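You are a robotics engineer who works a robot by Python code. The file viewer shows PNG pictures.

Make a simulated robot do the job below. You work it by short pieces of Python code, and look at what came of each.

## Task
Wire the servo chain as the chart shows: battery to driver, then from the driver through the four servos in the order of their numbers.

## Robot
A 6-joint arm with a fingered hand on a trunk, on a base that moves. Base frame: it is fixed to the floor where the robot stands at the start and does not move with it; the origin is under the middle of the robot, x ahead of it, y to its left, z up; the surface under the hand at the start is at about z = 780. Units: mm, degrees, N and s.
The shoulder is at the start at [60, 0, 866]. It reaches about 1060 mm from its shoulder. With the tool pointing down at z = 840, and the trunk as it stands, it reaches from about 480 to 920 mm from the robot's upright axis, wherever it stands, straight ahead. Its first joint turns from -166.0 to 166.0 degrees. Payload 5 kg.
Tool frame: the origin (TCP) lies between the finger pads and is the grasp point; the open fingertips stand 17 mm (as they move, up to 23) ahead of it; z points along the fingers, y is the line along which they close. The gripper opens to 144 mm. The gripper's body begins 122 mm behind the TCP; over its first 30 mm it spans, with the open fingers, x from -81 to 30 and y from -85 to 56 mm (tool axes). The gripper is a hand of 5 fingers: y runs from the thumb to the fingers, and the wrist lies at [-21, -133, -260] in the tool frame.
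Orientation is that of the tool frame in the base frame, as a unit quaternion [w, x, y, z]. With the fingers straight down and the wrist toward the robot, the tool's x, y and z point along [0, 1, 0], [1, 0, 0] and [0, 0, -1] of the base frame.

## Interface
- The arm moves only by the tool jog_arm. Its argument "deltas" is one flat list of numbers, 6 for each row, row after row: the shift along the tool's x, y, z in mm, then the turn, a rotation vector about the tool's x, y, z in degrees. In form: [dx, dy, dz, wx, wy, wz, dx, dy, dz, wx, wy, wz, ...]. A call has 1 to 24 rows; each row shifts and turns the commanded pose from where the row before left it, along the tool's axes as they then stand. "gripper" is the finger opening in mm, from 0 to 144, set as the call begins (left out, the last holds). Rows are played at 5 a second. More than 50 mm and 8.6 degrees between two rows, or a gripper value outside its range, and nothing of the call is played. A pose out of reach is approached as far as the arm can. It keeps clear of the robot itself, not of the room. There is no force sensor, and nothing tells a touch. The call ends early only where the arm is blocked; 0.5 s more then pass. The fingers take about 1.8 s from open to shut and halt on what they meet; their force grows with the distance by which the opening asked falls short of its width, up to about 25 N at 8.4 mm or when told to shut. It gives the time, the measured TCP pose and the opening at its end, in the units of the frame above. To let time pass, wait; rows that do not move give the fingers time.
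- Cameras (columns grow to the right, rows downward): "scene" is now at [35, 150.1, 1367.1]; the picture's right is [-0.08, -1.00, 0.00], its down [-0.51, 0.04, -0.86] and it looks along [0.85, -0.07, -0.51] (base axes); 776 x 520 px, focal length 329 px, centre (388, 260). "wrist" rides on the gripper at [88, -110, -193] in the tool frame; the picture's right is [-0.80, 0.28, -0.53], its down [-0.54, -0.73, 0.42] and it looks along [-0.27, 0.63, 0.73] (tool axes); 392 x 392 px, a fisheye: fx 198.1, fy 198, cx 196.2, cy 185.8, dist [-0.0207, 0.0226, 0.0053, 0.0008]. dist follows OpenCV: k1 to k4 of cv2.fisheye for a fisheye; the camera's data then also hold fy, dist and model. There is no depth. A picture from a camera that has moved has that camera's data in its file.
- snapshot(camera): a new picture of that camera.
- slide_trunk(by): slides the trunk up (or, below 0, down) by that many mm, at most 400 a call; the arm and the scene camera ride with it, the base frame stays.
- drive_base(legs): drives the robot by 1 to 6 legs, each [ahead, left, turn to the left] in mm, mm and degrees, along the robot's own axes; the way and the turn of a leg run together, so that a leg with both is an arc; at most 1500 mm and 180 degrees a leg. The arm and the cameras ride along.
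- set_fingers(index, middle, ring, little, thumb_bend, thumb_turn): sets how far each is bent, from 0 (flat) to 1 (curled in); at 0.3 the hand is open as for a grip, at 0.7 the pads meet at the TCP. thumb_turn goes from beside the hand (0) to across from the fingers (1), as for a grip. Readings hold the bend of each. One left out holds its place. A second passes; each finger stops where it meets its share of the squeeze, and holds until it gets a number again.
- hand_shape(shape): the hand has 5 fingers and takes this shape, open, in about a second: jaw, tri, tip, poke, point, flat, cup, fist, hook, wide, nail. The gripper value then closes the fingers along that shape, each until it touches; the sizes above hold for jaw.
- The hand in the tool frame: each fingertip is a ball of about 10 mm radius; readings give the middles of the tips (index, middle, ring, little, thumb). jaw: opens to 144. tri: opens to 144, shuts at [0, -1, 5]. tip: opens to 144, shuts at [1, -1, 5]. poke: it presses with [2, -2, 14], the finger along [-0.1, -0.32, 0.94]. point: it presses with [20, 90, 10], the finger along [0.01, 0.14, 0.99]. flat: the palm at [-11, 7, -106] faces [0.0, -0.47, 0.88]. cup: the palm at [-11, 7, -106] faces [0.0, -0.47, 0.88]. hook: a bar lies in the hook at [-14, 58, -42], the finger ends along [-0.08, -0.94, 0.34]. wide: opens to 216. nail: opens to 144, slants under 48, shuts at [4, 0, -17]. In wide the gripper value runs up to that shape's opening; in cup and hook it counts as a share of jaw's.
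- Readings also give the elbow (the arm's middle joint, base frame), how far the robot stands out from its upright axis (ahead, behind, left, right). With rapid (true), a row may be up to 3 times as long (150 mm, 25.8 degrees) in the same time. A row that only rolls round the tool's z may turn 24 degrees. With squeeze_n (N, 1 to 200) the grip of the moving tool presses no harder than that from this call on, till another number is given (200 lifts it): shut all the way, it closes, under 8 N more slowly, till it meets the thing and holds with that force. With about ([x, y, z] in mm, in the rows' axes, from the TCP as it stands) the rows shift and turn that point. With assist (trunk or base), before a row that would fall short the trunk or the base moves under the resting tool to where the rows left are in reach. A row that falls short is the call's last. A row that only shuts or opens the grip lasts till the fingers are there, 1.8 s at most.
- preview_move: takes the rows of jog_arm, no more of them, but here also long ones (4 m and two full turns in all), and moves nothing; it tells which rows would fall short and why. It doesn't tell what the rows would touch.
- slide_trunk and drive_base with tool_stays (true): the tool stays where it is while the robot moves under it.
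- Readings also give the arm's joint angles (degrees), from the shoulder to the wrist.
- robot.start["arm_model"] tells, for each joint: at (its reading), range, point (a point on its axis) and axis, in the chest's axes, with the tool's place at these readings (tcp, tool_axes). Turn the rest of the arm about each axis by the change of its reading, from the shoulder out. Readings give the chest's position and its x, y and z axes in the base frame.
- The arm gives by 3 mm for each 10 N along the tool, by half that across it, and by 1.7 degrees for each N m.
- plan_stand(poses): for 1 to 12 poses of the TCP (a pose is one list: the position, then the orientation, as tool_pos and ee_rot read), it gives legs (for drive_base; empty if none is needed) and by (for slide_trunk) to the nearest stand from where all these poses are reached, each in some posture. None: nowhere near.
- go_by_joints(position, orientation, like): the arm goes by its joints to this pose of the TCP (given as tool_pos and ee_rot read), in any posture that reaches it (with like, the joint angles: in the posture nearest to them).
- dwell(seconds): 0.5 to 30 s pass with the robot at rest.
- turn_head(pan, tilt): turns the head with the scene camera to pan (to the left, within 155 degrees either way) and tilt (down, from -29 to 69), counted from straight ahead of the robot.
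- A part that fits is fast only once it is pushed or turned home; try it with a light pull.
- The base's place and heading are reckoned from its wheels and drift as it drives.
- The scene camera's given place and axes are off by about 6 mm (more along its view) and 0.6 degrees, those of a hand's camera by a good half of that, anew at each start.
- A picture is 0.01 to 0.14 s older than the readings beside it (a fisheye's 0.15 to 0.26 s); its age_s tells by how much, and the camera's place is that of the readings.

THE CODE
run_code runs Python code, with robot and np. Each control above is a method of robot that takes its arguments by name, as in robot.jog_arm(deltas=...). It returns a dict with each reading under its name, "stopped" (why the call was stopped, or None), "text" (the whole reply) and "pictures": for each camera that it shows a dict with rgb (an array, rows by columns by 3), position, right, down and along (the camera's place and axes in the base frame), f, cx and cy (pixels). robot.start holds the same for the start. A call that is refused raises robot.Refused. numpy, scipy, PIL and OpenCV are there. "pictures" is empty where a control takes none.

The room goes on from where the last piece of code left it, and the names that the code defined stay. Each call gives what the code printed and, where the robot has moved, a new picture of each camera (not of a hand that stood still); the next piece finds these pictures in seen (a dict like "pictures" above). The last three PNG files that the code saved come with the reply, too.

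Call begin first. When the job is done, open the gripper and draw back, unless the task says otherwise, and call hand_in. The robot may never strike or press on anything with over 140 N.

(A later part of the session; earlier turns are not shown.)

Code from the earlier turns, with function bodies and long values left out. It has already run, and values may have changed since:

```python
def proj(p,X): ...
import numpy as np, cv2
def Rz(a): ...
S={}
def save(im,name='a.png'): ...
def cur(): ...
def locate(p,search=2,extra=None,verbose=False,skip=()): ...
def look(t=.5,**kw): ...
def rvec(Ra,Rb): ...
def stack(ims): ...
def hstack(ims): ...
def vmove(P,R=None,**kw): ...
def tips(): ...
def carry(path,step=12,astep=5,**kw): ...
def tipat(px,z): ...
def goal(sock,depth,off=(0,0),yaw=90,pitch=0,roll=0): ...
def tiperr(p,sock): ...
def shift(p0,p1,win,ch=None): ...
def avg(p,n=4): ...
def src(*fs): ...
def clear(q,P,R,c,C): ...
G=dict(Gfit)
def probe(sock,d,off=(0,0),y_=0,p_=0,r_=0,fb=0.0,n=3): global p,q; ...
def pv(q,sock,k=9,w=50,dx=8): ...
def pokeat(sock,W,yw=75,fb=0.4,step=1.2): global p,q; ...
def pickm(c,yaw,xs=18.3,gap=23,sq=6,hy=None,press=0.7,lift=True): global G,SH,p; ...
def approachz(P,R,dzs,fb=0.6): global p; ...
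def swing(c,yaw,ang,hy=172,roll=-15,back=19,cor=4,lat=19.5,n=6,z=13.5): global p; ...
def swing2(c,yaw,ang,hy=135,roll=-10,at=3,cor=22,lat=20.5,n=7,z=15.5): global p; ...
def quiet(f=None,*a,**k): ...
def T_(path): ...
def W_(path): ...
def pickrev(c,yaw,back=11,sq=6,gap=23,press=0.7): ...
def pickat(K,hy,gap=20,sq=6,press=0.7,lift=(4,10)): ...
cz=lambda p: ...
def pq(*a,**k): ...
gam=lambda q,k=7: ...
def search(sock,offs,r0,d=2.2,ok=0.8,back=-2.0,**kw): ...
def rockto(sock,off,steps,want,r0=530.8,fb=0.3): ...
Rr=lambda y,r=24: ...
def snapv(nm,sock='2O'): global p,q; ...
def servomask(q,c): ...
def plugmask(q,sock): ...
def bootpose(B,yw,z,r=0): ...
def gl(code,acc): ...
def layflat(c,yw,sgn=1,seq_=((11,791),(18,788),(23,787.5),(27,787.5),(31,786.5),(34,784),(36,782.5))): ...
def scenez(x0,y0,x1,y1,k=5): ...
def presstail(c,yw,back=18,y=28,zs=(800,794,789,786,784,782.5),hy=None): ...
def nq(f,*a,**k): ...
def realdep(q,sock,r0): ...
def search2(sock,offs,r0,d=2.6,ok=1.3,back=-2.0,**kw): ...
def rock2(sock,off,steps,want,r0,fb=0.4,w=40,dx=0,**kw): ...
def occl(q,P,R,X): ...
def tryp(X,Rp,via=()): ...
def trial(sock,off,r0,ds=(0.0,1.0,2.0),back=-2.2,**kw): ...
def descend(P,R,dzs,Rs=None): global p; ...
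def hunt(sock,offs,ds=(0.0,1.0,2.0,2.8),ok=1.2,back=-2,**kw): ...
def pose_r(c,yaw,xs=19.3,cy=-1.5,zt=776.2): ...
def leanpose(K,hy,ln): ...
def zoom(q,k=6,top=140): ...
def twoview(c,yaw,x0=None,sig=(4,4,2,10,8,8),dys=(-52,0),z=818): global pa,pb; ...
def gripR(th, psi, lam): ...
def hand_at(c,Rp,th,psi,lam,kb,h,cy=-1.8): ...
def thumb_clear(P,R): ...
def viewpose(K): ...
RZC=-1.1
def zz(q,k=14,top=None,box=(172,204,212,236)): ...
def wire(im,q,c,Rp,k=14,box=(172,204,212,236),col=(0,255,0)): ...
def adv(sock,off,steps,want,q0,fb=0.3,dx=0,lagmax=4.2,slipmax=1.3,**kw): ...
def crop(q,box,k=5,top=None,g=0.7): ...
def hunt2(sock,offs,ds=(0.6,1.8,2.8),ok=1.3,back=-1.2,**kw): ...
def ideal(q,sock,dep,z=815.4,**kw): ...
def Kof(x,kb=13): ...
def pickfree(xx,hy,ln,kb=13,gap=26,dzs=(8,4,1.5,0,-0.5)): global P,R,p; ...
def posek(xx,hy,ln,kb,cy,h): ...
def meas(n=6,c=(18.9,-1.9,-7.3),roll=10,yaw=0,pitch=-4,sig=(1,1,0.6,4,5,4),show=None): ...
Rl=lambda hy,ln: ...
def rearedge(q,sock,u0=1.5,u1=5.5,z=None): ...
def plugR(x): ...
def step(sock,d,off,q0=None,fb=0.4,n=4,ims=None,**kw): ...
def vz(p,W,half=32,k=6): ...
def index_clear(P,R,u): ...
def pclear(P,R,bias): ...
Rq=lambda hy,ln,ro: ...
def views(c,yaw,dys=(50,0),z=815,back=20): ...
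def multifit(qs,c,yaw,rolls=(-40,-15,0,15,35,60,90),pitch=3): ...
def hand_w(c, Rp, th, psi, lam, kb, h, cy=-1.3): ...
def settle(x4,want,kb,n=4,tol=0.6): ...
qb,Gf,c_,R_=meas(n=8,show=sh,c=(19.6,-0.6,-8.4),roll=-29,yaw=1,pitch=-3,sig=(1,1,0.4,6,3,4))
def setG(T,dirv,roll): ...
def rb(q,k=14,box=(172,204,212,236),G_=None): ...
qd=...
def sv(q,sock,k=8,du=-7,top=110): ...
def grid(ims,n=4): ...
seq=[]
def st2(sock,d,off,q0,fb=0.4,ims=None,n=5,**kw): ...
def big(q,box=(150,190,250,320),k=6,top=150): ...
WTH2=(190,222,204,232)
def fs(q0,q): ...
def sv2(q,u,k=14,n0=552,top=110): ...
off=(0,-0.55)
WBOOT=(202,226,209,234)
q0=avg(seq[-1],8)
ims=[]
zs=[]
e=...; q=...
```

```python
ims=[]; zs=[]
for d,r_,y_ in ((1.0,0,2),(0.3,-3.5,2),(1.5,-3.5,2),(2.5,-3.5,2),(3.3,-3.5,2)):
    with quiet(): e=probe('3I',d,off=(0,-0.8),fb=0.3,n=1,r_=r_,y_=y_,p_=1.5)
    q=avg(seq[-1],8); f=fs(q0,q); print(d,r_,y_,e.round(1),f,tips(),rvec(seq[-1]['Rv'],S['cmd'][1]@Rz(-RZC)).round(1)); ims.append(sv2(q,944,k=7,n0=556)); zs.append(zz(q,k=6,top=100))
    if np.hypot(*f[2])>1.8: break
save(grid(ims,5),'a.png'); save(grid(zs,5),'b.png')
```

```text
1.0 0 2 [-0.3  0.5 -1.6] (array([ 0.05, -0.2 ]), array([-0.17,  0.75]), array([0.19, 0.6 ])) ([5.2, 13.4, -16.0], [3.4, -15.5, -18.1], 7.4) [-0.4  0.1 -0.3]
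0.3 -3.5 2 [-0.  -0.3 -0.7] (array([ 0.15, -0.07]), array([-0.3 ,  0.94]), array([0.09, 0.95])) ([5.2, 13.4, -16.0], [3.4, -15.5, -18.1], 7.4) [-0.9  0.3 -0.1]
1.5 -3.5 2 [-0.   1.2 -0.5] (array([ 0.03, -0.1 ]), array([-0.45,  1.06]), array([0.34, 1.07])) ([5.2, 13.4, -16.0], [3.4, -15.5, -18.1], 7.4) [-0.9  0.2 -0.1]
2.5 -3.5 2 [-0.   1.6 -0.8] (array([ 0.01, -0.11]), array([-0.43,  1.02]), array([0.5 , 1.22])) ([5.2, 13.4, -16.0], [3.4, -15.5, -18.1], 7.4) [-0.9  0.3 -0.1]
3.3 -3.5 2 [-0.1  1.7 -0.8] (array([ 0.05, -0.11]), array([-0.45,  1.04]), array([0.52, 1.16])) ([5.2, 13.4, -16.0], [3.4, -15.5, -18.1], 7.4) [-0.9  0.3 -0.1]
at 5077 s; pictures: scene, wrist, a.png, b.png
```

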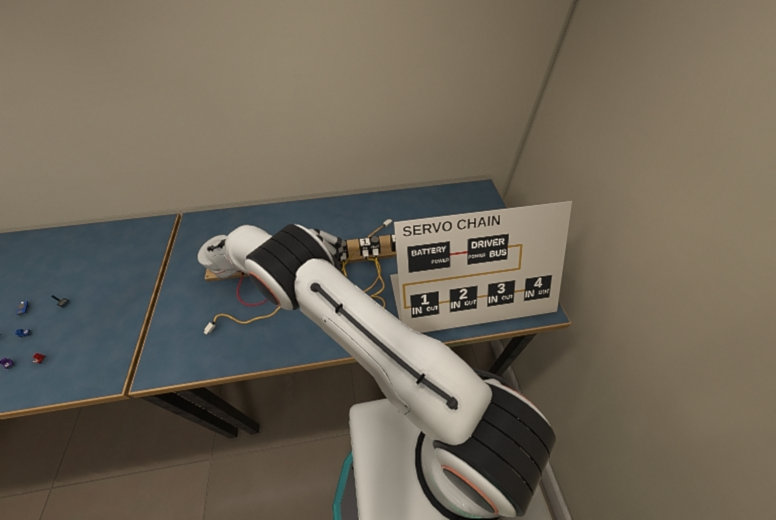

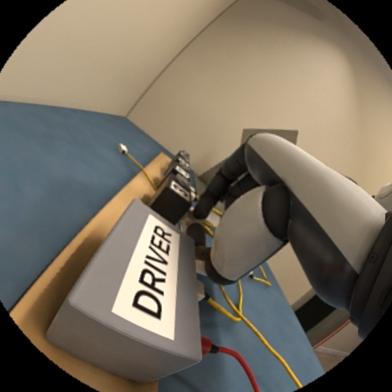

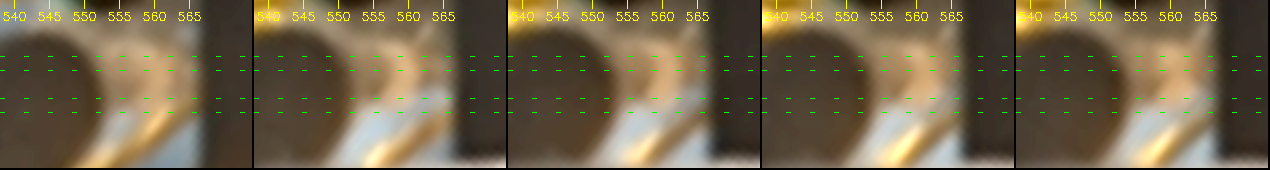

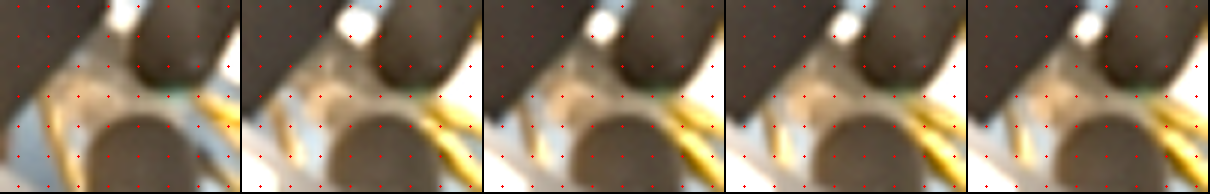

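```python
qn=avg(look(),8)
with quiet(): e=probe('3I',-1,off=(0,-0.8),fb=0.3,n=1,r_=-3.5,y_=2,p_=1.5)
q=avg(seq[-1],8); print(e)
save(hstack([big(qn,(165,230,265,340),6,200),big(q,(165,230,265,340),6,200)]),'a.png')
WDB=(196,284,214,304)
for nm,W in (('DB rear top',(848,546,819.3)),('driver corner',(870,568,836)),('board edge',(900,558,791))):
    print(nm,(qn['Rv'].T@(np.array(W)-qn['Pv'])).round(1),proj(qn,np.array(W,float))[0].round(0))
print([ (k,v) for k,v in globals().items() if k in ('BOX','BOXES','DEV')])
src(clear)
```

```text
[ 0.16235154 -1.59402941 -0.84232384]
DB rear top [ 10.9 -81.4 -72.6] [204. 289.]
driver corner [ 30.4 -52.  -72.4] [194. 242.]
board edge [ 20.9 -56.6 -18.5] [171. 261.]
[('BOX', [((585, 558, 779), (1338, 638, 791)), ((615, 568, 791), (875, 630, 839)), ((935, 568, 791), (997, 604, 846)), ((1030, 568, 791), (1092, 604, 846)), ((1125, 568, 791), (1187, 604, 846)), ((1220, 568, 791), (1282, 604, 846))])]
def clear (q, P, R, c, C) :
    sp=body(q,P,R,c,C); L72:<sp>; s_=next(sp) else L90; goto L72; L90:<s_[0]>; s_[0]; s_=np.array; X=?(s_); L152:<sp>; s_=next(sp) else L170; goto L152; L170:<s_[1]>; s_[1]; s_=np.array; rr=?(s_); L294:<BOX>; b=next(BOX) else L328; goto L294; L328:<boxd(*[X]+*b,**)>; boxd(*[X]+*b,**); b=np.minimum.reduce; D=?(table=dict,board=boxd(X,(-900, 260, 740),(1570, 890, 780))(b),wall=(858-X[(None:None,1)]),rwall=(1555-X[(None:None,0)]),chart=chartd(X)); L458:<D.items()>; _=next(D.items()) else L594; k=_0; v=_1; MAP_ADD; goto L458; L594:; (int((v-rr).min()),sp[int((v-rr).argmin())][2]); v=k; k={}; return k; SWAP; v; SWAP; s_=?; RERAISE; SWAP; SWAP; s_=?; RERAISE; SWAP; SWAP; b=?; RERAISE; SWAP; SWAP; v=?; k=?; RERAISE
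at 5079 s; pictures: scene, wrist, a.png
```

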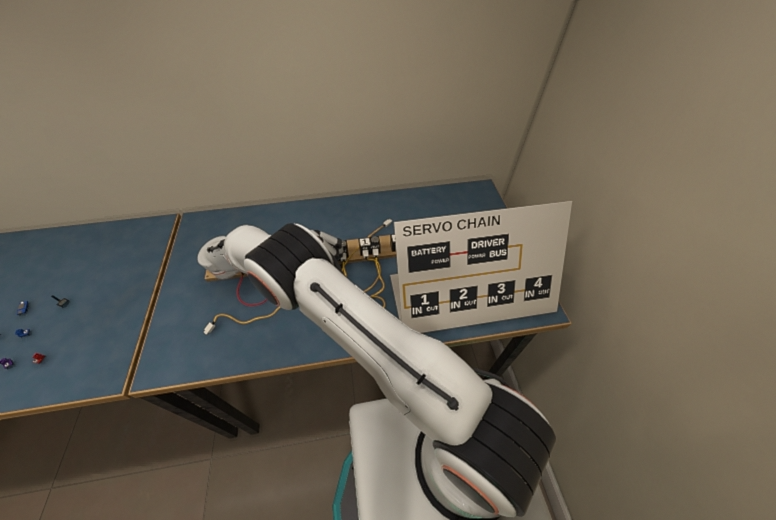

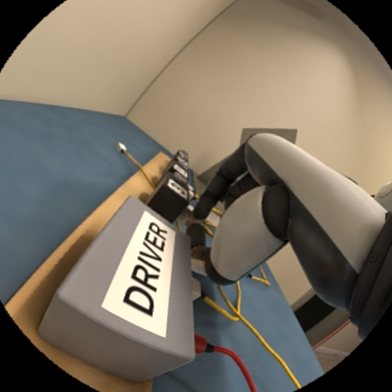

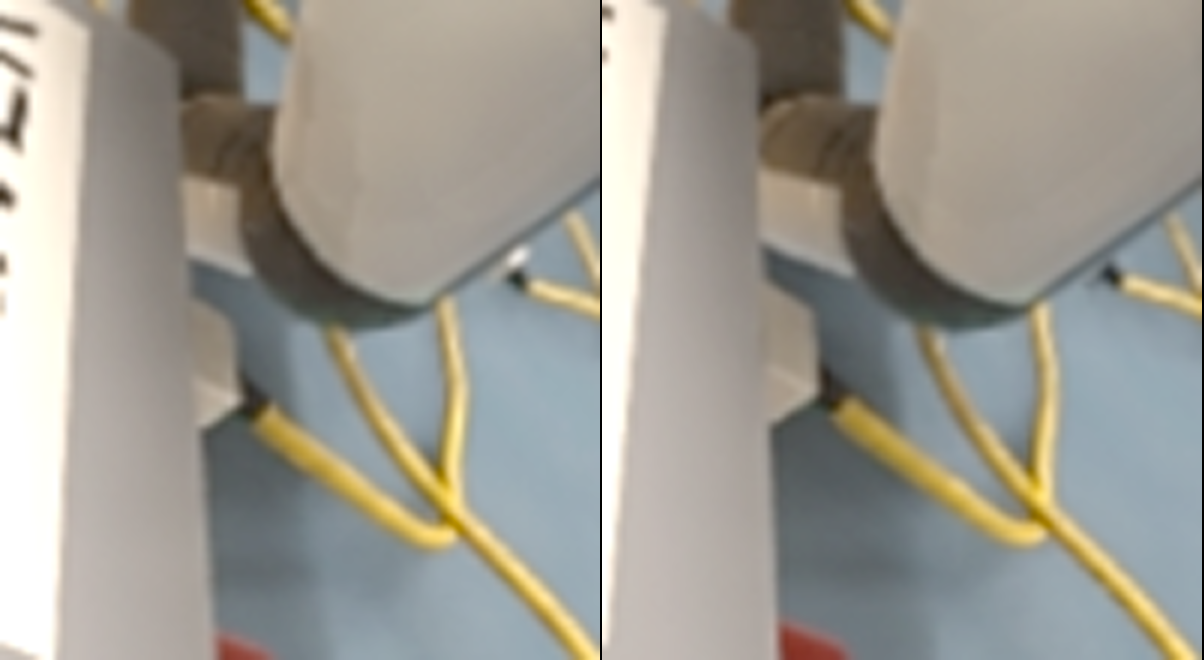

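```python
with quiet(): probe('3I',-10,off=(0,-0.3),fb=0,n=1)
Pg,Rg=goal('3I',-10,off=(0,-0.7))
with quiet(): ok=carry([(Pg+[0,-6,25],Rg),((915,450,862),Rq(70,6,-15)),((880,395,812),Rq(33,8,11))],step=9,astep=4)
sh=[]
qd2,Gf,c_,R_=meas(n=10,show=sh,c=(20.0,-0.2,-6.5),roll=-36,yaw=-3,pitch=0,sig=(1,1,0.4,6,3,4))
save(hstack([rb(qb,12,G_=G),rb(qd,12,G_=G),rb(qd2,12,G_=G)]),'b.png'); save(stack(sh),'c.png')
```

```text
hand [-0.01  1.7  -0.59 -7.38 -1.7  -0.84] tip [27.05 -0.99 -7.2 ] px [179.4  214.77] [184.41 218.23] rms 5.2 con 50
   c [20.06 -1.49 -7.29] rpy [-28.6  -3.9  -1.3] gap 7.0 ([5.2, 13.4, -16.0], [3.4, -15.5, -18.1], 7.0) Pv [877.7 396.8 814. ] 1
at 5088 s; pictures: scene, wrist, b.png, c.png
```

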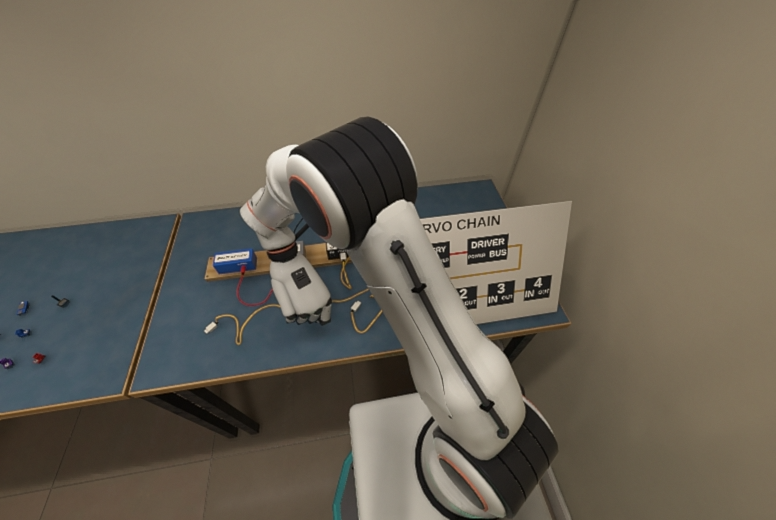

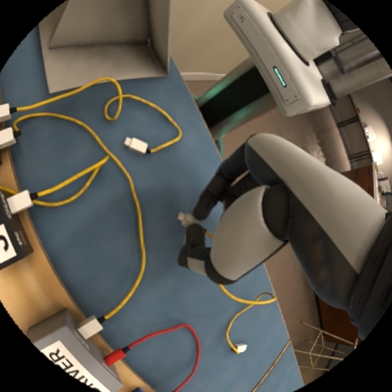

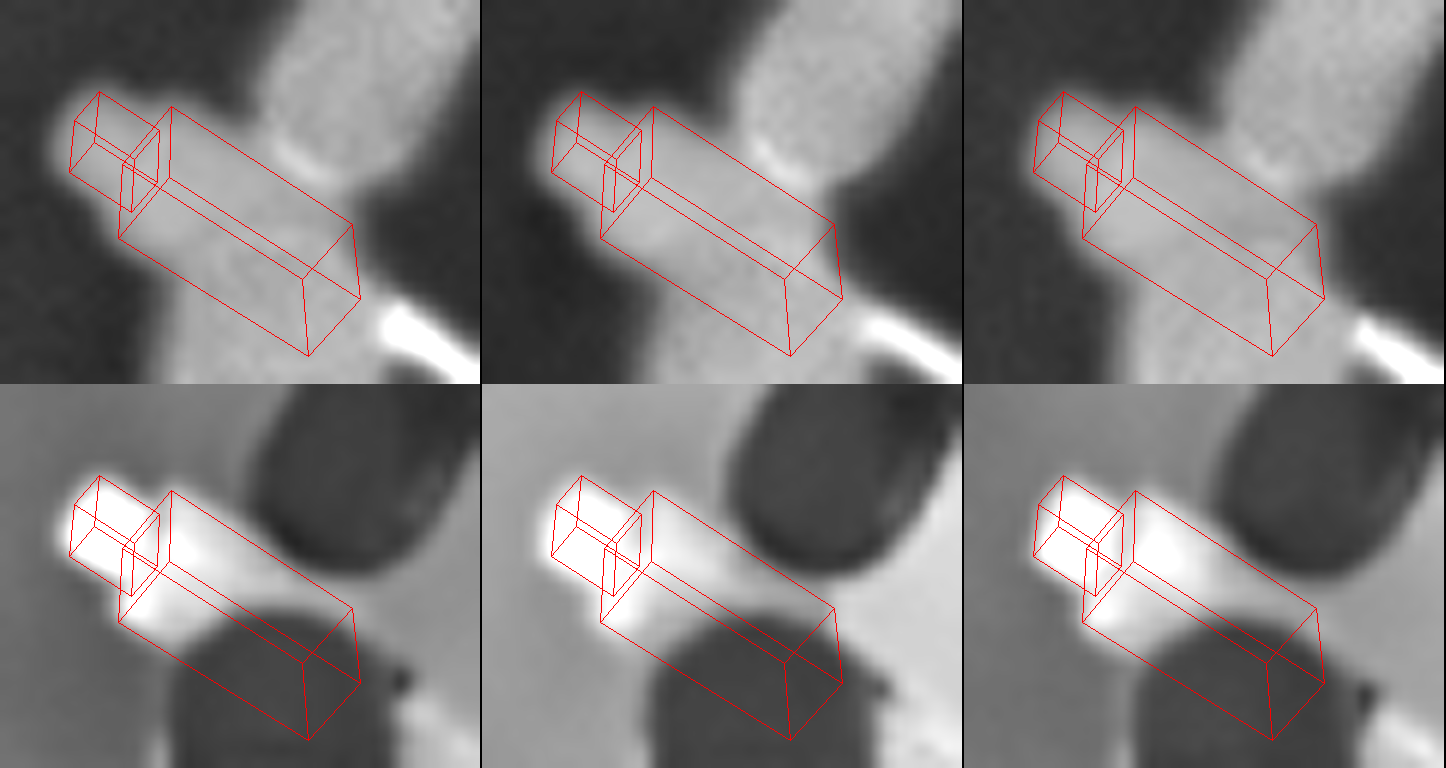

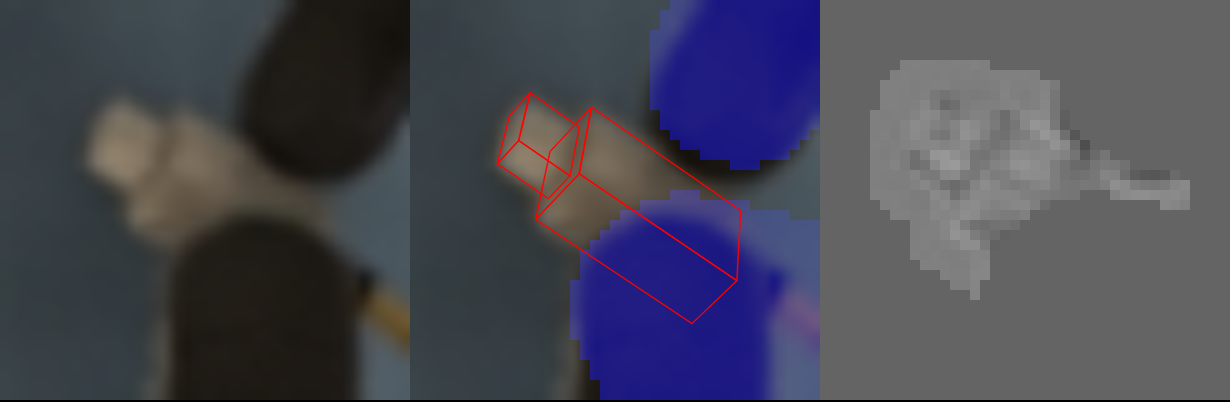

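```python
setG(tipat((179.4,214.77),-6.5),(1,0.04,0.0),-30.5); print(G['T'])
CORN=np.array([[x,y,z] for x,w,h in ((0,5.1,2),(-7,7,4),(-29,7,4)) for y in (-w,w) for z in (-h,h)])
def lowest(p): 
    W_c=np.array([p['Pv']+p['Rv']@(G['T']+G['R']@c) for c in CORN]); i=W_c[:,2].argmin(); return W_c[i,2]-779.1,i
Rt=Rq(60,12,3); Pt=np.array([885,400,800.])
with quiet(): carry([(Pt,Rt)],step=6,astep=4)
p=look(); S['bias']=p['Pv']-S['cmd'][0]; h,i=lowest(p); print(h,CORN[i],p['nf'])
z0=Pt[2]-h
WN=(176,208,188,222); qs_=[]
for dz in (6,3.2,2.4,1.6,0.8,0.1,-0.6,-1.3,-2):
    with quiet(): vmove((Pt[0],Pt[1],z0+dz),Rt,step=2); p=look()
    q=avg(p,6); qs_.append(q)
    if dz==6: S['bias']=p['Pv']-S['cmd'][0]
    if len(qs_)<2: continue
    s_=shift(qs_[1],q,WN); b_=shift(qs_[1],q,WBOOT); print(dz,'h %.2f'%lowest(p)[0],s_.round(2),b_.round(2),p['nf'],S['r']['finger_gap'])
    if s_@np.array([0.78,-0.62])>0.5: break
save(hstack([zz(q_,k=8) for q_ in (qs_[1],qs_[-3],qs_[-2],qs_[-1])]),'a.png')
```

```text
[26.82098567 -0.58575121 -6.5       ]
17.388217221951663 [-7. -7. -4.] 3
3.2 h 2.17 [-0. -0.] [-0.  0.] 2 7.4
2.4 h 1.62 [-0.01  0.01] [0.01 0.  ] 2 7.4
1.6 h 1.27 [-0.03 -0.  ] [ 0.01 -0.02] 2 7.4
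0.8 h 0.87 [-0.18  0.02] [-0.1  -0.26] 2 7.4
0.1 h 0.49 [-0.15 -0.09] [0.21 0.13] 2 7.7
-0.6 h 0.30 [ 0.17 -0.14] [0.08 0.14] 2 7.7
-1.3 h 0.18 [ 0.27 -0.12] [0.11 0.11] 2 7.7
-2 h 0.10 [0.48 0.03] [ 0.28 -0.01] 2 8.0
at 5102 s; pictures: scene, wrist, a.png
```

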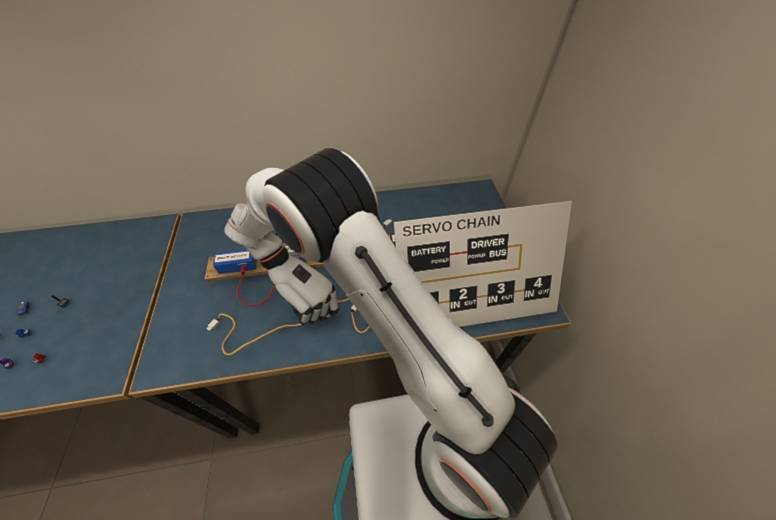

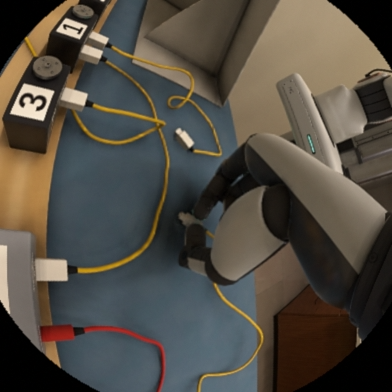

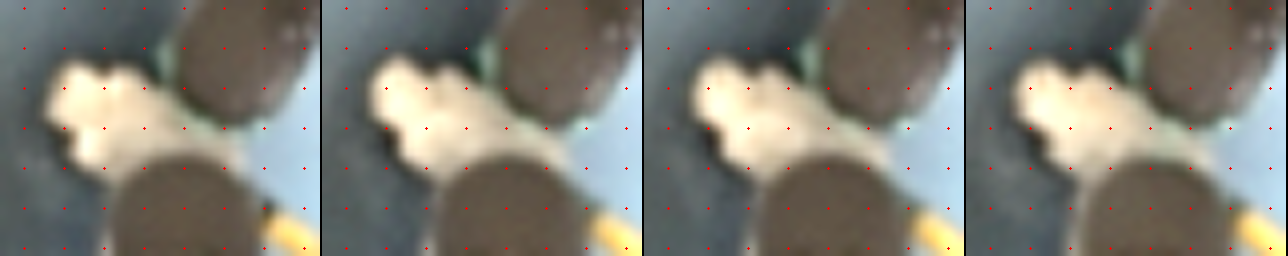

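```python
with quiet(): vmove((Pt[0],Pt[1],z0+3.2),Rt,step=2)
q=avg(look(),8); s_=shift(qs_[1],q,WN); print(s_.round(2),shift(qs_[1],q,WBOOT).round(2))
with quiet(): carry([((880,395,812),Rq(33,8,11))],step=6,astep=4)
sh=[]; qd3,Gf,c_,R_=meas(n=10,show=sh,c=(19.7,-0.4,-6.0),roll=-31,yaw=-3,pitch=0,sig=(1,1,0.3,6,3,4))
print(shift(qd2,qd3,WN).round(2))
save(stack(sh),'c.png')
setG(tipat(Gf['px'],-5.95),(1,0.04,0.0),-30.5); print(G['T'])
Pg,Rg=goal('3I',-9,off=(0,-0.55))
with quiet(): ok=carry([((915,445,862),Rq(70,6,-15)),(Pg+[-5,-35,45],Rg),(Pg+[0,-8,25],Rg)],step=9,astep=4)
p=look(); S['bias']=p['Pv']-S['cmd'][0]; print(ok,p['nf'])
if ok: ok=descend(Pg,Rg@Rz(RZC),(12,4,1,0))
p=look(); qe=avg(p,12); print(tiperr(p,'3I').round(2),tips())
save(stack([hstack([sv2(qe,944),sv2(qe,974)])]),'a.png'); save(hstack([rb(qd3,12,G_=G),rb(qe,12,G_=G)]),'b.png')
```

```text
[-0.07  0.05] [ 0.17 -0.18]
  hand [0.33 0.01 0.06 6.24 0.8  1.59] tip [27.04 -0.73 -5.95] px [178.97 214.93] [184.11 218.08] rms 5.3 con 48
   c [20.04 -0.83 -6.11] rpy [-37.3  -1.4   0.6] gap 7.4 ([5.2, 13.4, -16.0], [4.1, -14.7, -18.0], 7.4) Pv [877.7 395.1 812.3] 1
[-0.31 -0.1 ]
[27.04285013 -0.73506088 -5.95      ]
True 6
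12 [-0.27 -1.38  0.07] [ 0.05  0.09 -0.89] 5 6.6
4 [ 0.77  0.25 -0.28] [ 0.17  0.07 -0.92] 5 6.6
1 [ 0.87 -0.15  0.1 ] [ 0.17  0.01 -0.89] 5 6.6
0 [-0.22 -0.28 -0.05] [ 0.25  0.   -0.93] 5 6.6
[-0.28 -9.21 -0.69] ([5.2, 13.4, -16.0], [4.1, -14.7, -18.0], 6.6)
at 5118 s; pictures: scene, wrist, c.png, a.png, b.png
```

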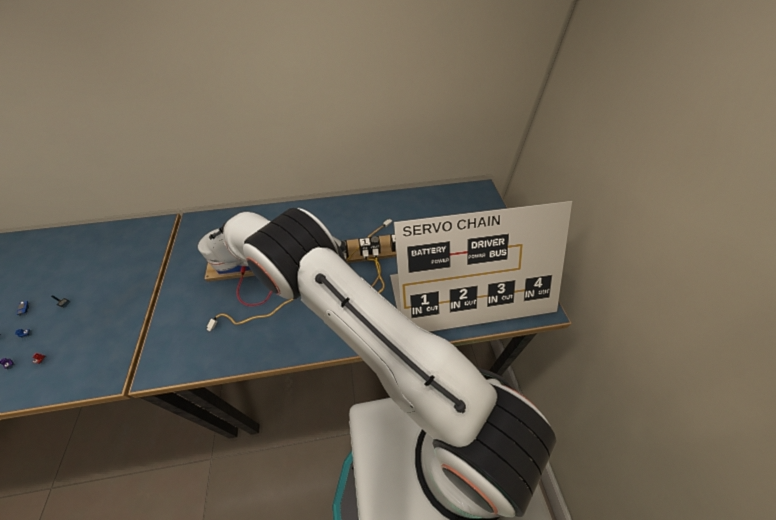

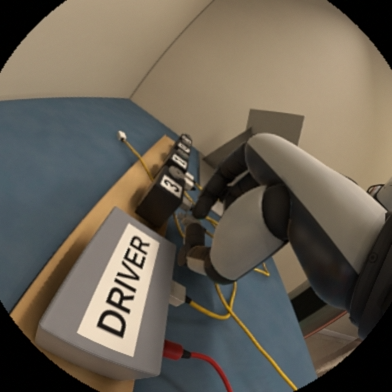

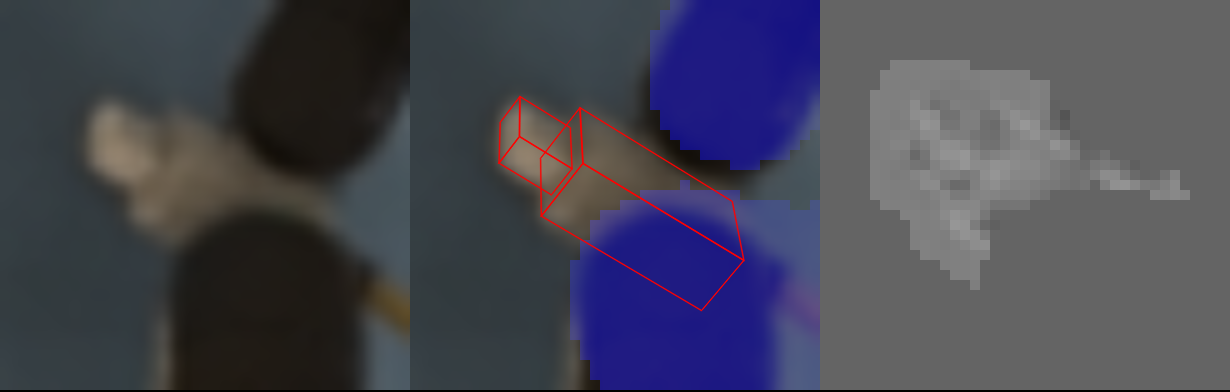

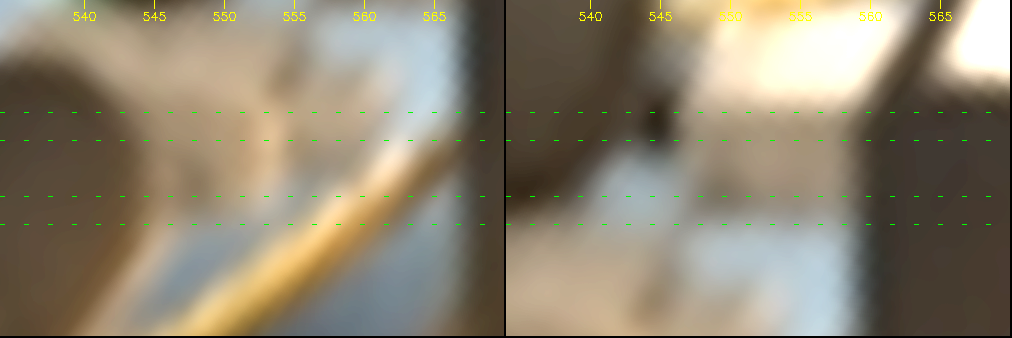

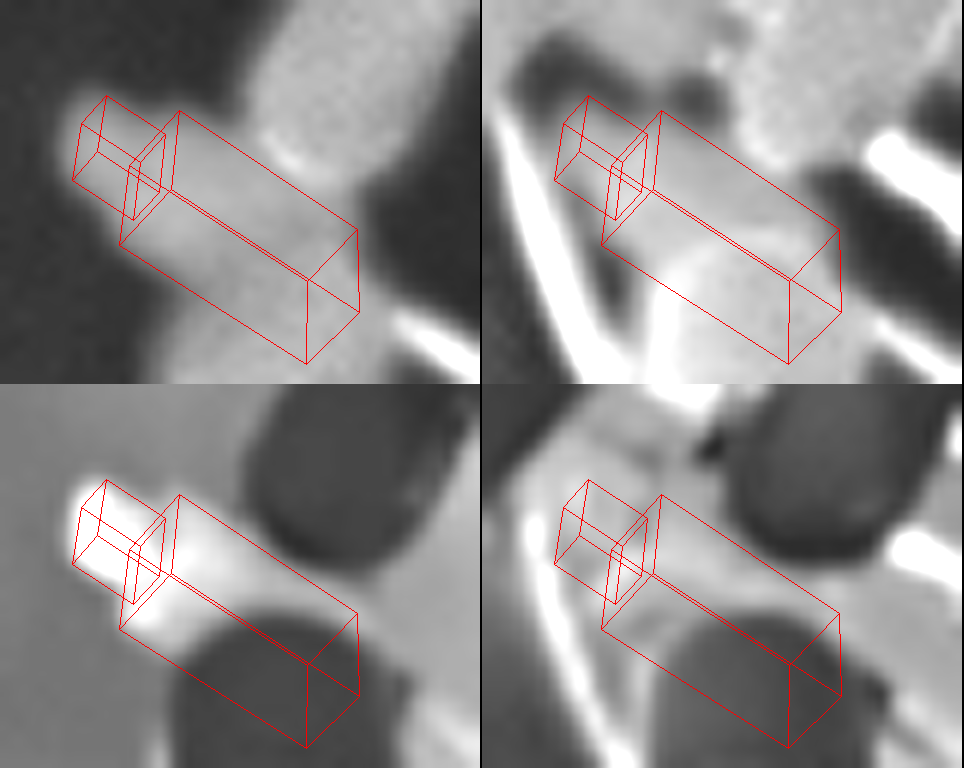

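```python
setG(G['T'],(1,0.035,0.005),-36); off=(0,-0.45)
def approach(sock,off,ds=(-6,-4,-2.6,-2.0,-1.6),**kw):
    for d in ds:
        with quiet(): e=probe(sock,d,off=off,fb=0.5,n=1,**kw)
    print('at',e.round(2)); return avg(seq[-1],8)
def push(sock,off,q0,ds,bmax=0.8,lag=1.7,view=None,fb=0.25,**kw):
    ims=[]; zs=[]
    for d in ds:
        kw2=dict(kw)
        if isinstance(d,tuple): kw2['r_']=kw.get('r_',0)+d[1]; d=d[0]
        with quiet(): e=probe(sock,d,off=off,fb=fb,n=1,**kw2)
        q=avg(seq[-1],6); b_=shift(q0,q,WBOOT); real=e[1]-1.15*(b_@[0.88,0.47])
        print(d,e.round(1),'boot',b_.round(2),'th',shift(q0,q,WTH2).round(1),'real %.1f'%real,tips())
        ims.append(view(q) if view else pv(q,sock,dx=0,w=36,k=7)); zs.append(zz(q,k=6,top=100))
        if np.hypot(*b_)>bmax or d-e[1]>lag: break
    save(grid(ims,5),'a.png'); save(grid([zz(q0,k=6,top=100)]+zs,6),'b.png'); return real,q
v3=lambda q: sv2(q,944,k=7,n0=556)
q0=approach('3I',off,y_=1)
real,q=push('3I',off,q0,(-0.5,0.5,1.4,2.3,3.1),view=v3,y_=1)
```

```text
at [ 0.48 -1.16 -0.57]
-0.5 [ 0.3 -0.3 -0.3] boot [0.07 0.04] th [0.3 0.2] real -0.4 ([5.2, 13.4, -16.0], [4.1, -14.7, -18.0], 6.8)
0.5 [ 0.5  0.2 -0.8] boot [ 0.01 -0.01] th [0.3 0.2] real 0.2 ([5.2, 13.4, -16.0], [4.1, -14.7, -18.0], 6.8)
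1.4 [-0.3  0.9 -0.6] boot [0.29 0.1 ] th [0.5 0. ] real 0.5 ([3.2, 13.7, -15.5], [4.1, -14.7, -18.0], 6.7)
2.3 [-0.2  1.2 -0.5] boot [ 0.58 -0.07] th [0.8 0. ] real 0.7 ([3.2, 13.7, -15.5], [3.2, -14.9, -18.1], 6.7)
3.1 [-0.2  1.7 -0.2] boot [0.81 0.2 ] th [1.  0.4] real 0.7 ([3.2, 13.7, -15.5], [3.2, -14.9, -18.1], 6.7)
at 5129 s; pictures: scene, wrist, a.png, b.png
```

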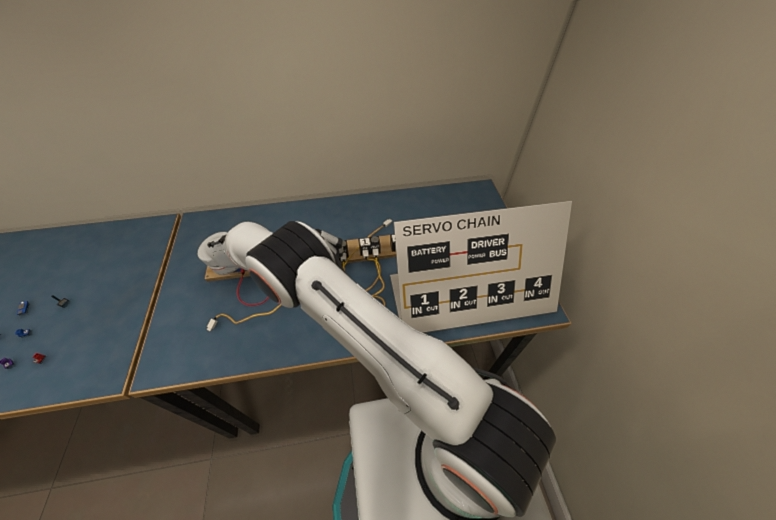

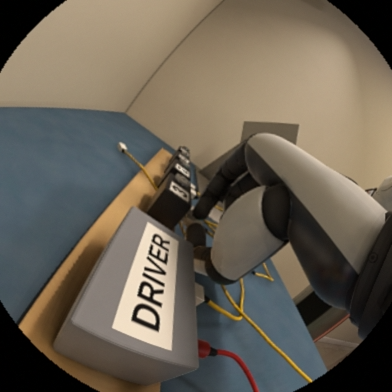

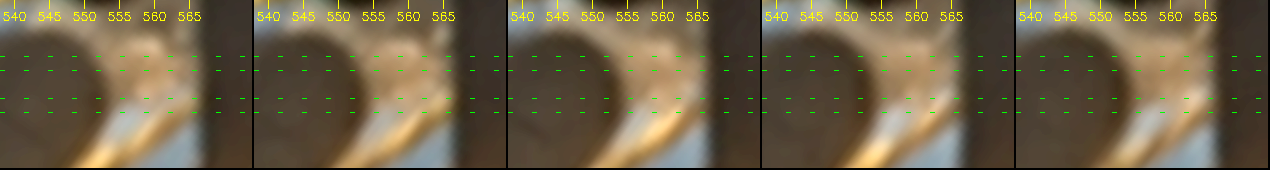

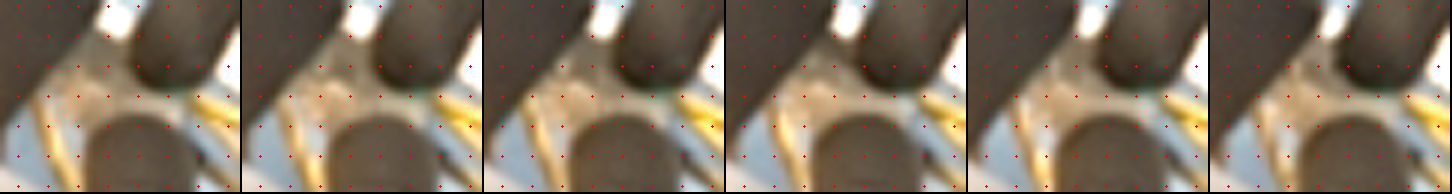

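```python
def hunt3(sock,offs,ds=(0.6,1.7,2.6),ok=1.45,back=-1.6,**kw):
    for off in offs:
        kw2=dict(kw)
        if len(off)>2: kw2['r_']=off[2]; off=off[:2]
        with quiet():
            probe(sock,back-0.6,off=S['off'],n=1,**S['kw']); S['off']=off; S['kw']=kw2
            for i in range(4):
                e0=probe(sock,back+0.3*i,off=off,fb=0.55,n=1,**kw2)
                if i and abs(e0[0]-off[0])<0.35 and abs(e0[2]-off[1])<0.3: break
        q0=avg(seq[-1],5); out=['(%.1f %.1f %.1f)'%tuple(e0)]
        for d in ds:
            with quiet(): e=probe(sock,d,off=off,fb=0.2,n=1,**kw2)
            q=avg(seq[-1],5); b_=shift(q0,q,WBOOT); real=e[1]-1.15*(b_@[0.88,0.47])
            out.append('[%.1f %.1f %.1f r%.1f]'%(*e,real))
            if e[1]-real>0.6 or d-e[1]>1.3: break
        print(off,kw2,' '.join(out),S['r']['finger_gap'])
        if real>ok: return off,q0
        if S['r']['finger_gap']<5.3: break
    return None,q0
S['off']=off; S['kw']=dict(y_=1)
offh,q0=hunt3('3I',[(0,-1.2),(-1,-0.7),(1,-1.2),(-0.9,-1.4),(0,-1.9)],y_=1)
q=avg(seq[-1],8); save(hstack([sv2(q0,944,k=10,n0=556),sv2(q,944,k=10,n0=556)]),'a.png')
```

```text
(0, -1.2) {'y_': 1} (-0.1 -0.9 -1.1) [0.1 0.3 -1.2 r0.1] [0.0 1.4 -1.2 r1.4] [0.2 1.6 -1.3 r1.2] 6.6
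(-1, -0.7) {'y_': 1} (-0.7 -1.1 -0.4) [-1.3 0.5 -0.5 r0.3] [-1.5 1.3 -0.5 r1.0] [-1.4 1.8 -0.3 r1.4] 6.8
(1, -1.2) {'y_': 1} (0.5 -1.3 -0.7) [0.5 0.2 -1.0 r0.5] [0.6 0.9 -1.2 r1.2] [0.5 1.3 -1.2 r1.4] 6.8
(-0.9, -1.4) {'y_': 1} (-0.3 -1.0 -1.6) [-1.3 0.3 -1.8 r0.8] [-1.2 1.0 -2.0 r1.4] [-1.1 1.4 -1.5 r1.4] 6.7
(0, -1.9) {'y_': 1} (0.0 -1.8 -1.9) [0.1 0.1 -1.9 r0.6] [0.2 1.1 -2.0 r1.3] [0.2 1.2 -2.1 r1.4] 6.7
at 5170 s; pictures: scene, wrist, a.png
```

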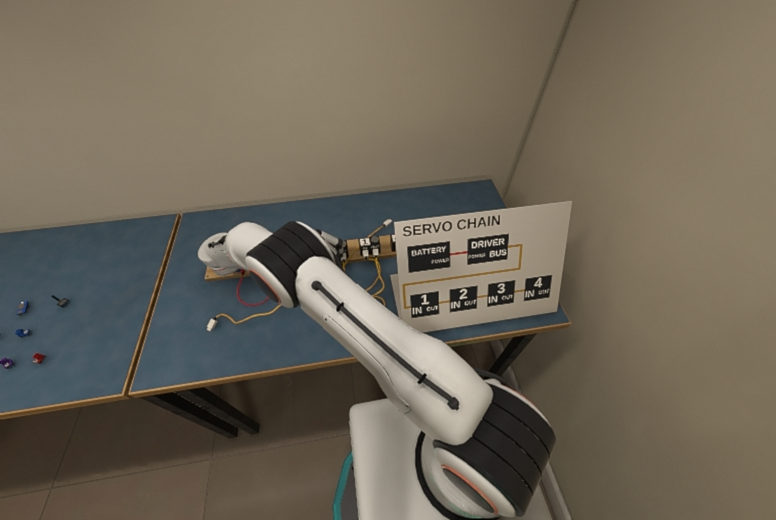

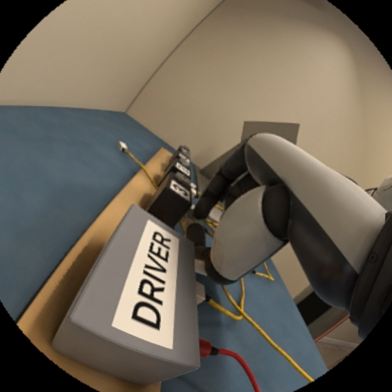

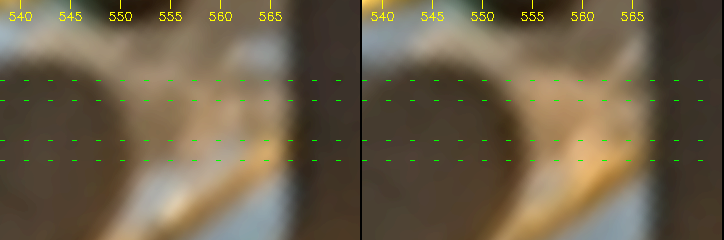

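```python
offh,q0=hunt3('3I',[(-1.2,0.2),(-2.4,0.2),(1.7,-1.5),(-2.3,-0.6),(0,0.2),(1.3,-0.5)],ds=(0.9,2.0,2.9),ok=1.9,back=-1.0,y_=1)
q=avg(seq[-1],8); save(hstack([sv2(q0,944,k=10,n0=556),sv2(q,944,k=10,n0=556)]),'a.png')
```

```text
(-1.2, 0.2) {'y_': 1} (-2.3 -1.4 0.5) [-1.1 -0.7 0.3 r-0.8] 6.7
(-2.4, 0.2) {'y_': 1} (-2.2 -2.1 -0.0) [-3.3 0.3 0.1 r0.6] [-3.5 1.0 0.5 r1.8] [-3.2 1.2 0.4 r1.7] 6.8
(1.7, -1.5) {'y_': 1} (1.5 -0.8 -1.8) [1.7 0.3 -1.8 r0.3] [1.4 1.4 -1.0 r1.3] [1.8 1.4 -1.3 r1.2] 6.9
(-2.3, -0.6) {'y_': 1} (-2.5 -0.8 -0.6) [-1.7 1.2 0.8 r1.0] [-1.7 1.4 0.2 r0.4] 6.6
(0, 0.2) {'y_': 1} (-0.4 -1.0 0.2) [0.9 0.5 -0.1 r1.0] [0.9 1.3 -0.2 r1.7] [0.9 1.0 -0.7 r2.2] 6.5
at 5207 s; pictures: scene, wrist, a.png
```

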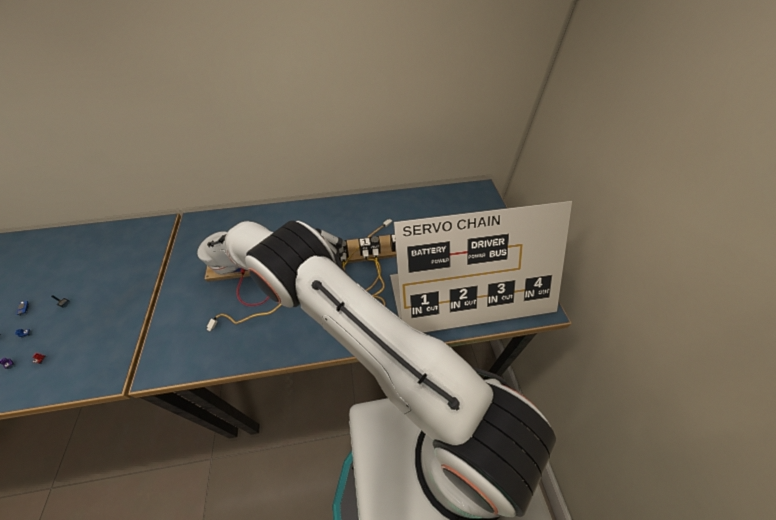

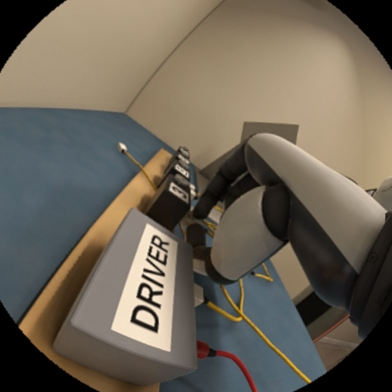

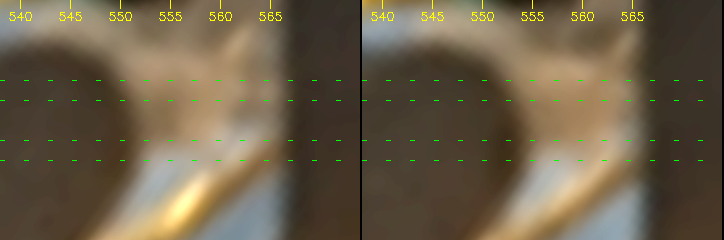

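```python
with quiet():
    probe('3I',-3,off=(0,0),fb=0,n=1,y_=1); probe('3I',-7,off=(0,0),fb=0,n=1,y_=1)
    for off_,d in (((-4,10),-7),((-24.5,12),-6),((-24.5,12),0),((-24.5,12),4.5)):
        Pg,Rg=goal('3I',d,off=off_); vmove(Pg,Rg@Rz(RZC),step=4); p=look(); e=tiperr(p,'3I'); S['bias']=S['bias']+0.6*np.clip(e-np.array([off_[0],d,off_[1]]),-1.5,1.5)
print(e.round(2),tips())
qs_=[]
for u_ in (-24,-23,-22.2,-21.4,-20.6,-19.8,-19,-18.2,-17.4):
    Pg,Rg=goal('3I',4.5,off=(u_,12))
    with quiet(): vmove(Pg,Rg@Rz(RZC),step=1.2); p=look()
    q=avg(p,6); qs_.append(q); e=tiperr(p,'3I')
    print(u_,e.round(2),'kin',(cur()[0]-S['cmd'][0]).round(2),shift(qs_[0],q,(180,210,190,222)).round(2),shift(qs_[0],q,WBOOT).round(2),shift(qs_[0],q,WTH2).round(2),p['nf'],S['r']['finger_gap'])
    if u_-e[0]>2: break
save(grid([zz(q_,k=7,top=100) for q_ in qs_],5),'a.png')
```

```text
[-24.56   5.21  12.54] ([4.2, 13.6, -16.5], [3.5, -15.5, -18.3], 6.6)
-24 [-23.73   4.57  12.19] kin [  0.63 -11.05   5.48] [-0. -0.] [-0.  0.] [-0. -0.] 1 6.6
-23 [-23.82   5.81  12.11] kin [ -0.15 -10.6    5.28] [-0.06  0.07] [-0.08 -0.26] [ 0.32 -0.18] 0 7.2
-22.2 [-20.41   4.9   13.47] kin [ -0.11 -10.27   4.58] [0.36 0.8 ] [-0.12  0.15] [0.74 0.04] 0 7.3
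-21.4 [-20.27   4.86  13.48] kin [ -0.91 -10.27   4.68] [0.29 0.94] [-0.21  0.15] [0.76 0.1 ] 0 7.3
-20.6 [-20.04   3.9   11.84] kin [ -0.19 -10.37   5.48] [0.61 0.84] [-0.31 -0.03] [0.8 0.2] 0 7.5
-19.8 [-18.89   5.11  11.83] kin [ 0.42 -8.95  3.48] [0.38 1.3 ] [-0.59 -0.17] [0.71 0.19] 0 7.5
-19 [-18.4    4.81  11.82] kin [ 0.03 -9.3   3.48] [0.17 1.39] [-0.53 -0.12] [0.47 0.04] 0 7.5
-18.2 [-18.49   5.48  11.46] kin [  0.01 -10.58   5.08] [0.24 1.66] [-0.72 -0.01] [0.25 0.33] 0 7.5
-17.4 [-17.79   5.35  11.27] kin [  0.19 -10.52   4.48] [0.81 1.59] [-1.06 -0.7 ] [ 0.05 -0.02] 0 8.2
at 5226 s; pictures: scene, wrist, a.png
```

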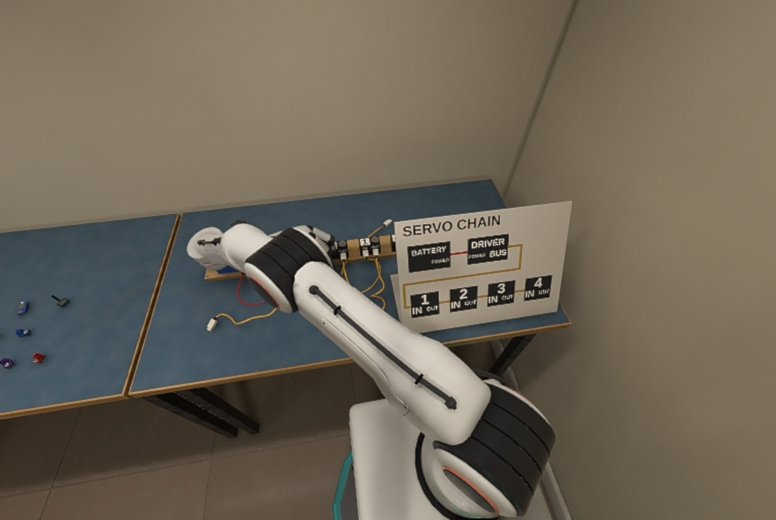

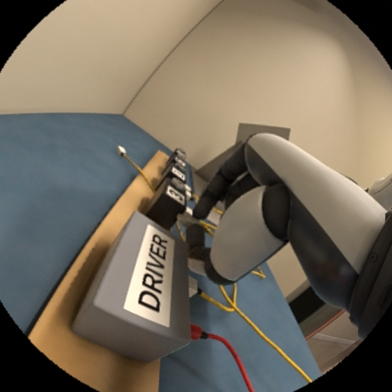

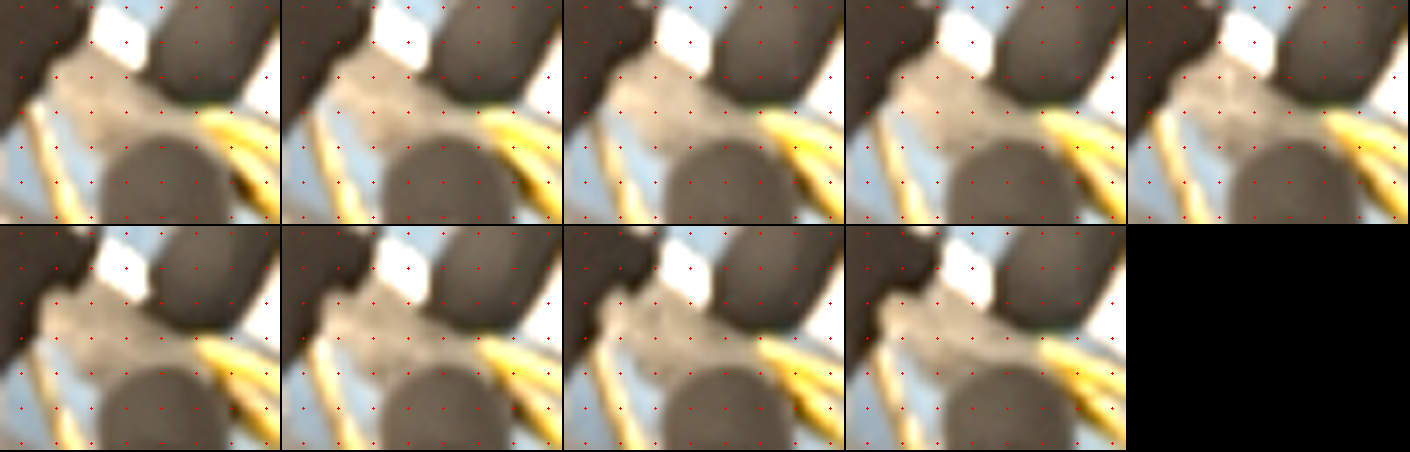

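```python
with quiet():
    for off_,d in (((-25,12),4.5),((-25,12),-8),((-10,14),-12)):
        Pg,Rg=goal('3I',d,off=off_); vmove(Pg,Rg@Rz(RZC),step=4)
def boxw(q,boxes,box,k=8,top=140):
    x0,y0,x1,y1=box; im=q['rgb'][y0:y1,x0:x1].astype(float); im=cv2.resize((255*(im/top).clip(0,1)**0.65).astype(np.uint8),None,fx=k,fy=k,interpolation=cv2.INTER_CUBIC)
    for a,b in boxes:
        C=np.array([[x,y,z] for x in (a[0],b[0]) for y in (a[1],b[1]) for z in (a[2],b[2])],float)
        for i in range(8):
            for j in range(i):
                if bin(i^j).count('1')==1:
                    px=((proj(q,np.linspace(C[i],C[j],8))-[x0,y0])*k).astype(np.int32); cv2.polylines(im,[px],False,(255,0,0),1)
    return im
pl=lambda u:((u-7,546,811.5),(u+7,568,819.5))
bx=[pl(847.92),pl(981),((935.5,568,791),(996.5,603,838))]
save(hstack([boxw(qe,bx,(135,160,205,240),k=8),boxw(qe,bx,(150,255,220,335),k=8)]),'a.png')
src(locate)
```

```text
def locate (p, search=2, extra=None, verbose=False, skip=()) :
    o0=p['position']; R0=camR(p); q=p; ident=withpose(p,(0, 0, 0),np.eye(3)); ob=[]; L146:<range(2)>; it=next(range(2)) else L1000; ob=[]; L198:<F.items()>; _=next(F.items()) else L440; n=_0; f=_1; if_true (n in skip) ->L306; if_false (np.linalg.norm((q['position']-f['X']))>450) ->L310; L306:; goto L198; L310:; if_false (it==0) ->L338; goto L340; L338:<search>; L340:<0>; t=q(f,search,0,extra); if_true t ->L370; goto L198; L370:<track>; if_true (t['cc']>0.9) ->L392; goto L198; L392:<track>; ob.append((n,f['X'],t)); goto L198; L440:<track>; track; if_true ob ->L464; goto L1004; L464:; L508:<ob>; o=next(ob) else L526; goto L508; L526:<o[1]>; o[1]; o=np.array; X=?(o); L588:<ob>; o=next(ob) else L612; goto L588; L612:<o[2]['uv']>; o[2]['uv']; o=np.array; UV=?(o); L674:<ob>; o=next(ob) else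 L698; goto L674; L698:<o[2]['L']>; o[2]['L']; o=np.array; L=?(o); f=<R=(R0@Rot.from_rotvec(np.radians(x[3:None])).as_matrix()); e=(proj(ident,(((X-o0)-x[None:3])@R))-UV); return np.r_[(np.einsum('nij,nj->ni',L,e).ravel(),(x[None:3]/0.7),(x[3:None]/0.06))]>; o=least_squares(f,np.zeros(6),loss='soft_l1',f_scale=2); q=withpose(p,(o0+o.x[None:3]),(R0@Rot.from_rotvec(np.radians(o.x[3:None])).as_matrix())); goto L146; L1000:; L1004:; q=dict(q); q['Rv']=(camR(q)@CAMR.T); q['Pv']=(q['position']-(q['Rv']@CAMP)); q['nf']=len(ob); if_false verbose ->L1422; if_false ob ->L1422; L1210:<ob>; o_=next(ob) else L1228; goto L1210; L1228:<o_[0]>; o_[0]; o_=print; ?(o_,o.x.round(2),np.abs(o.fun[None:-6]).max().round(1)); L1422:; return q; SWAP; SWAP; o=?; RERAISE; SWAP; SWAP; o=?; RERAISE; SWAP; SWAP; o=?; RERAISE; SWAP; SWAP; o_=?; RERAISE
at 5229 s; pictures: scene, wrist, a.png
```

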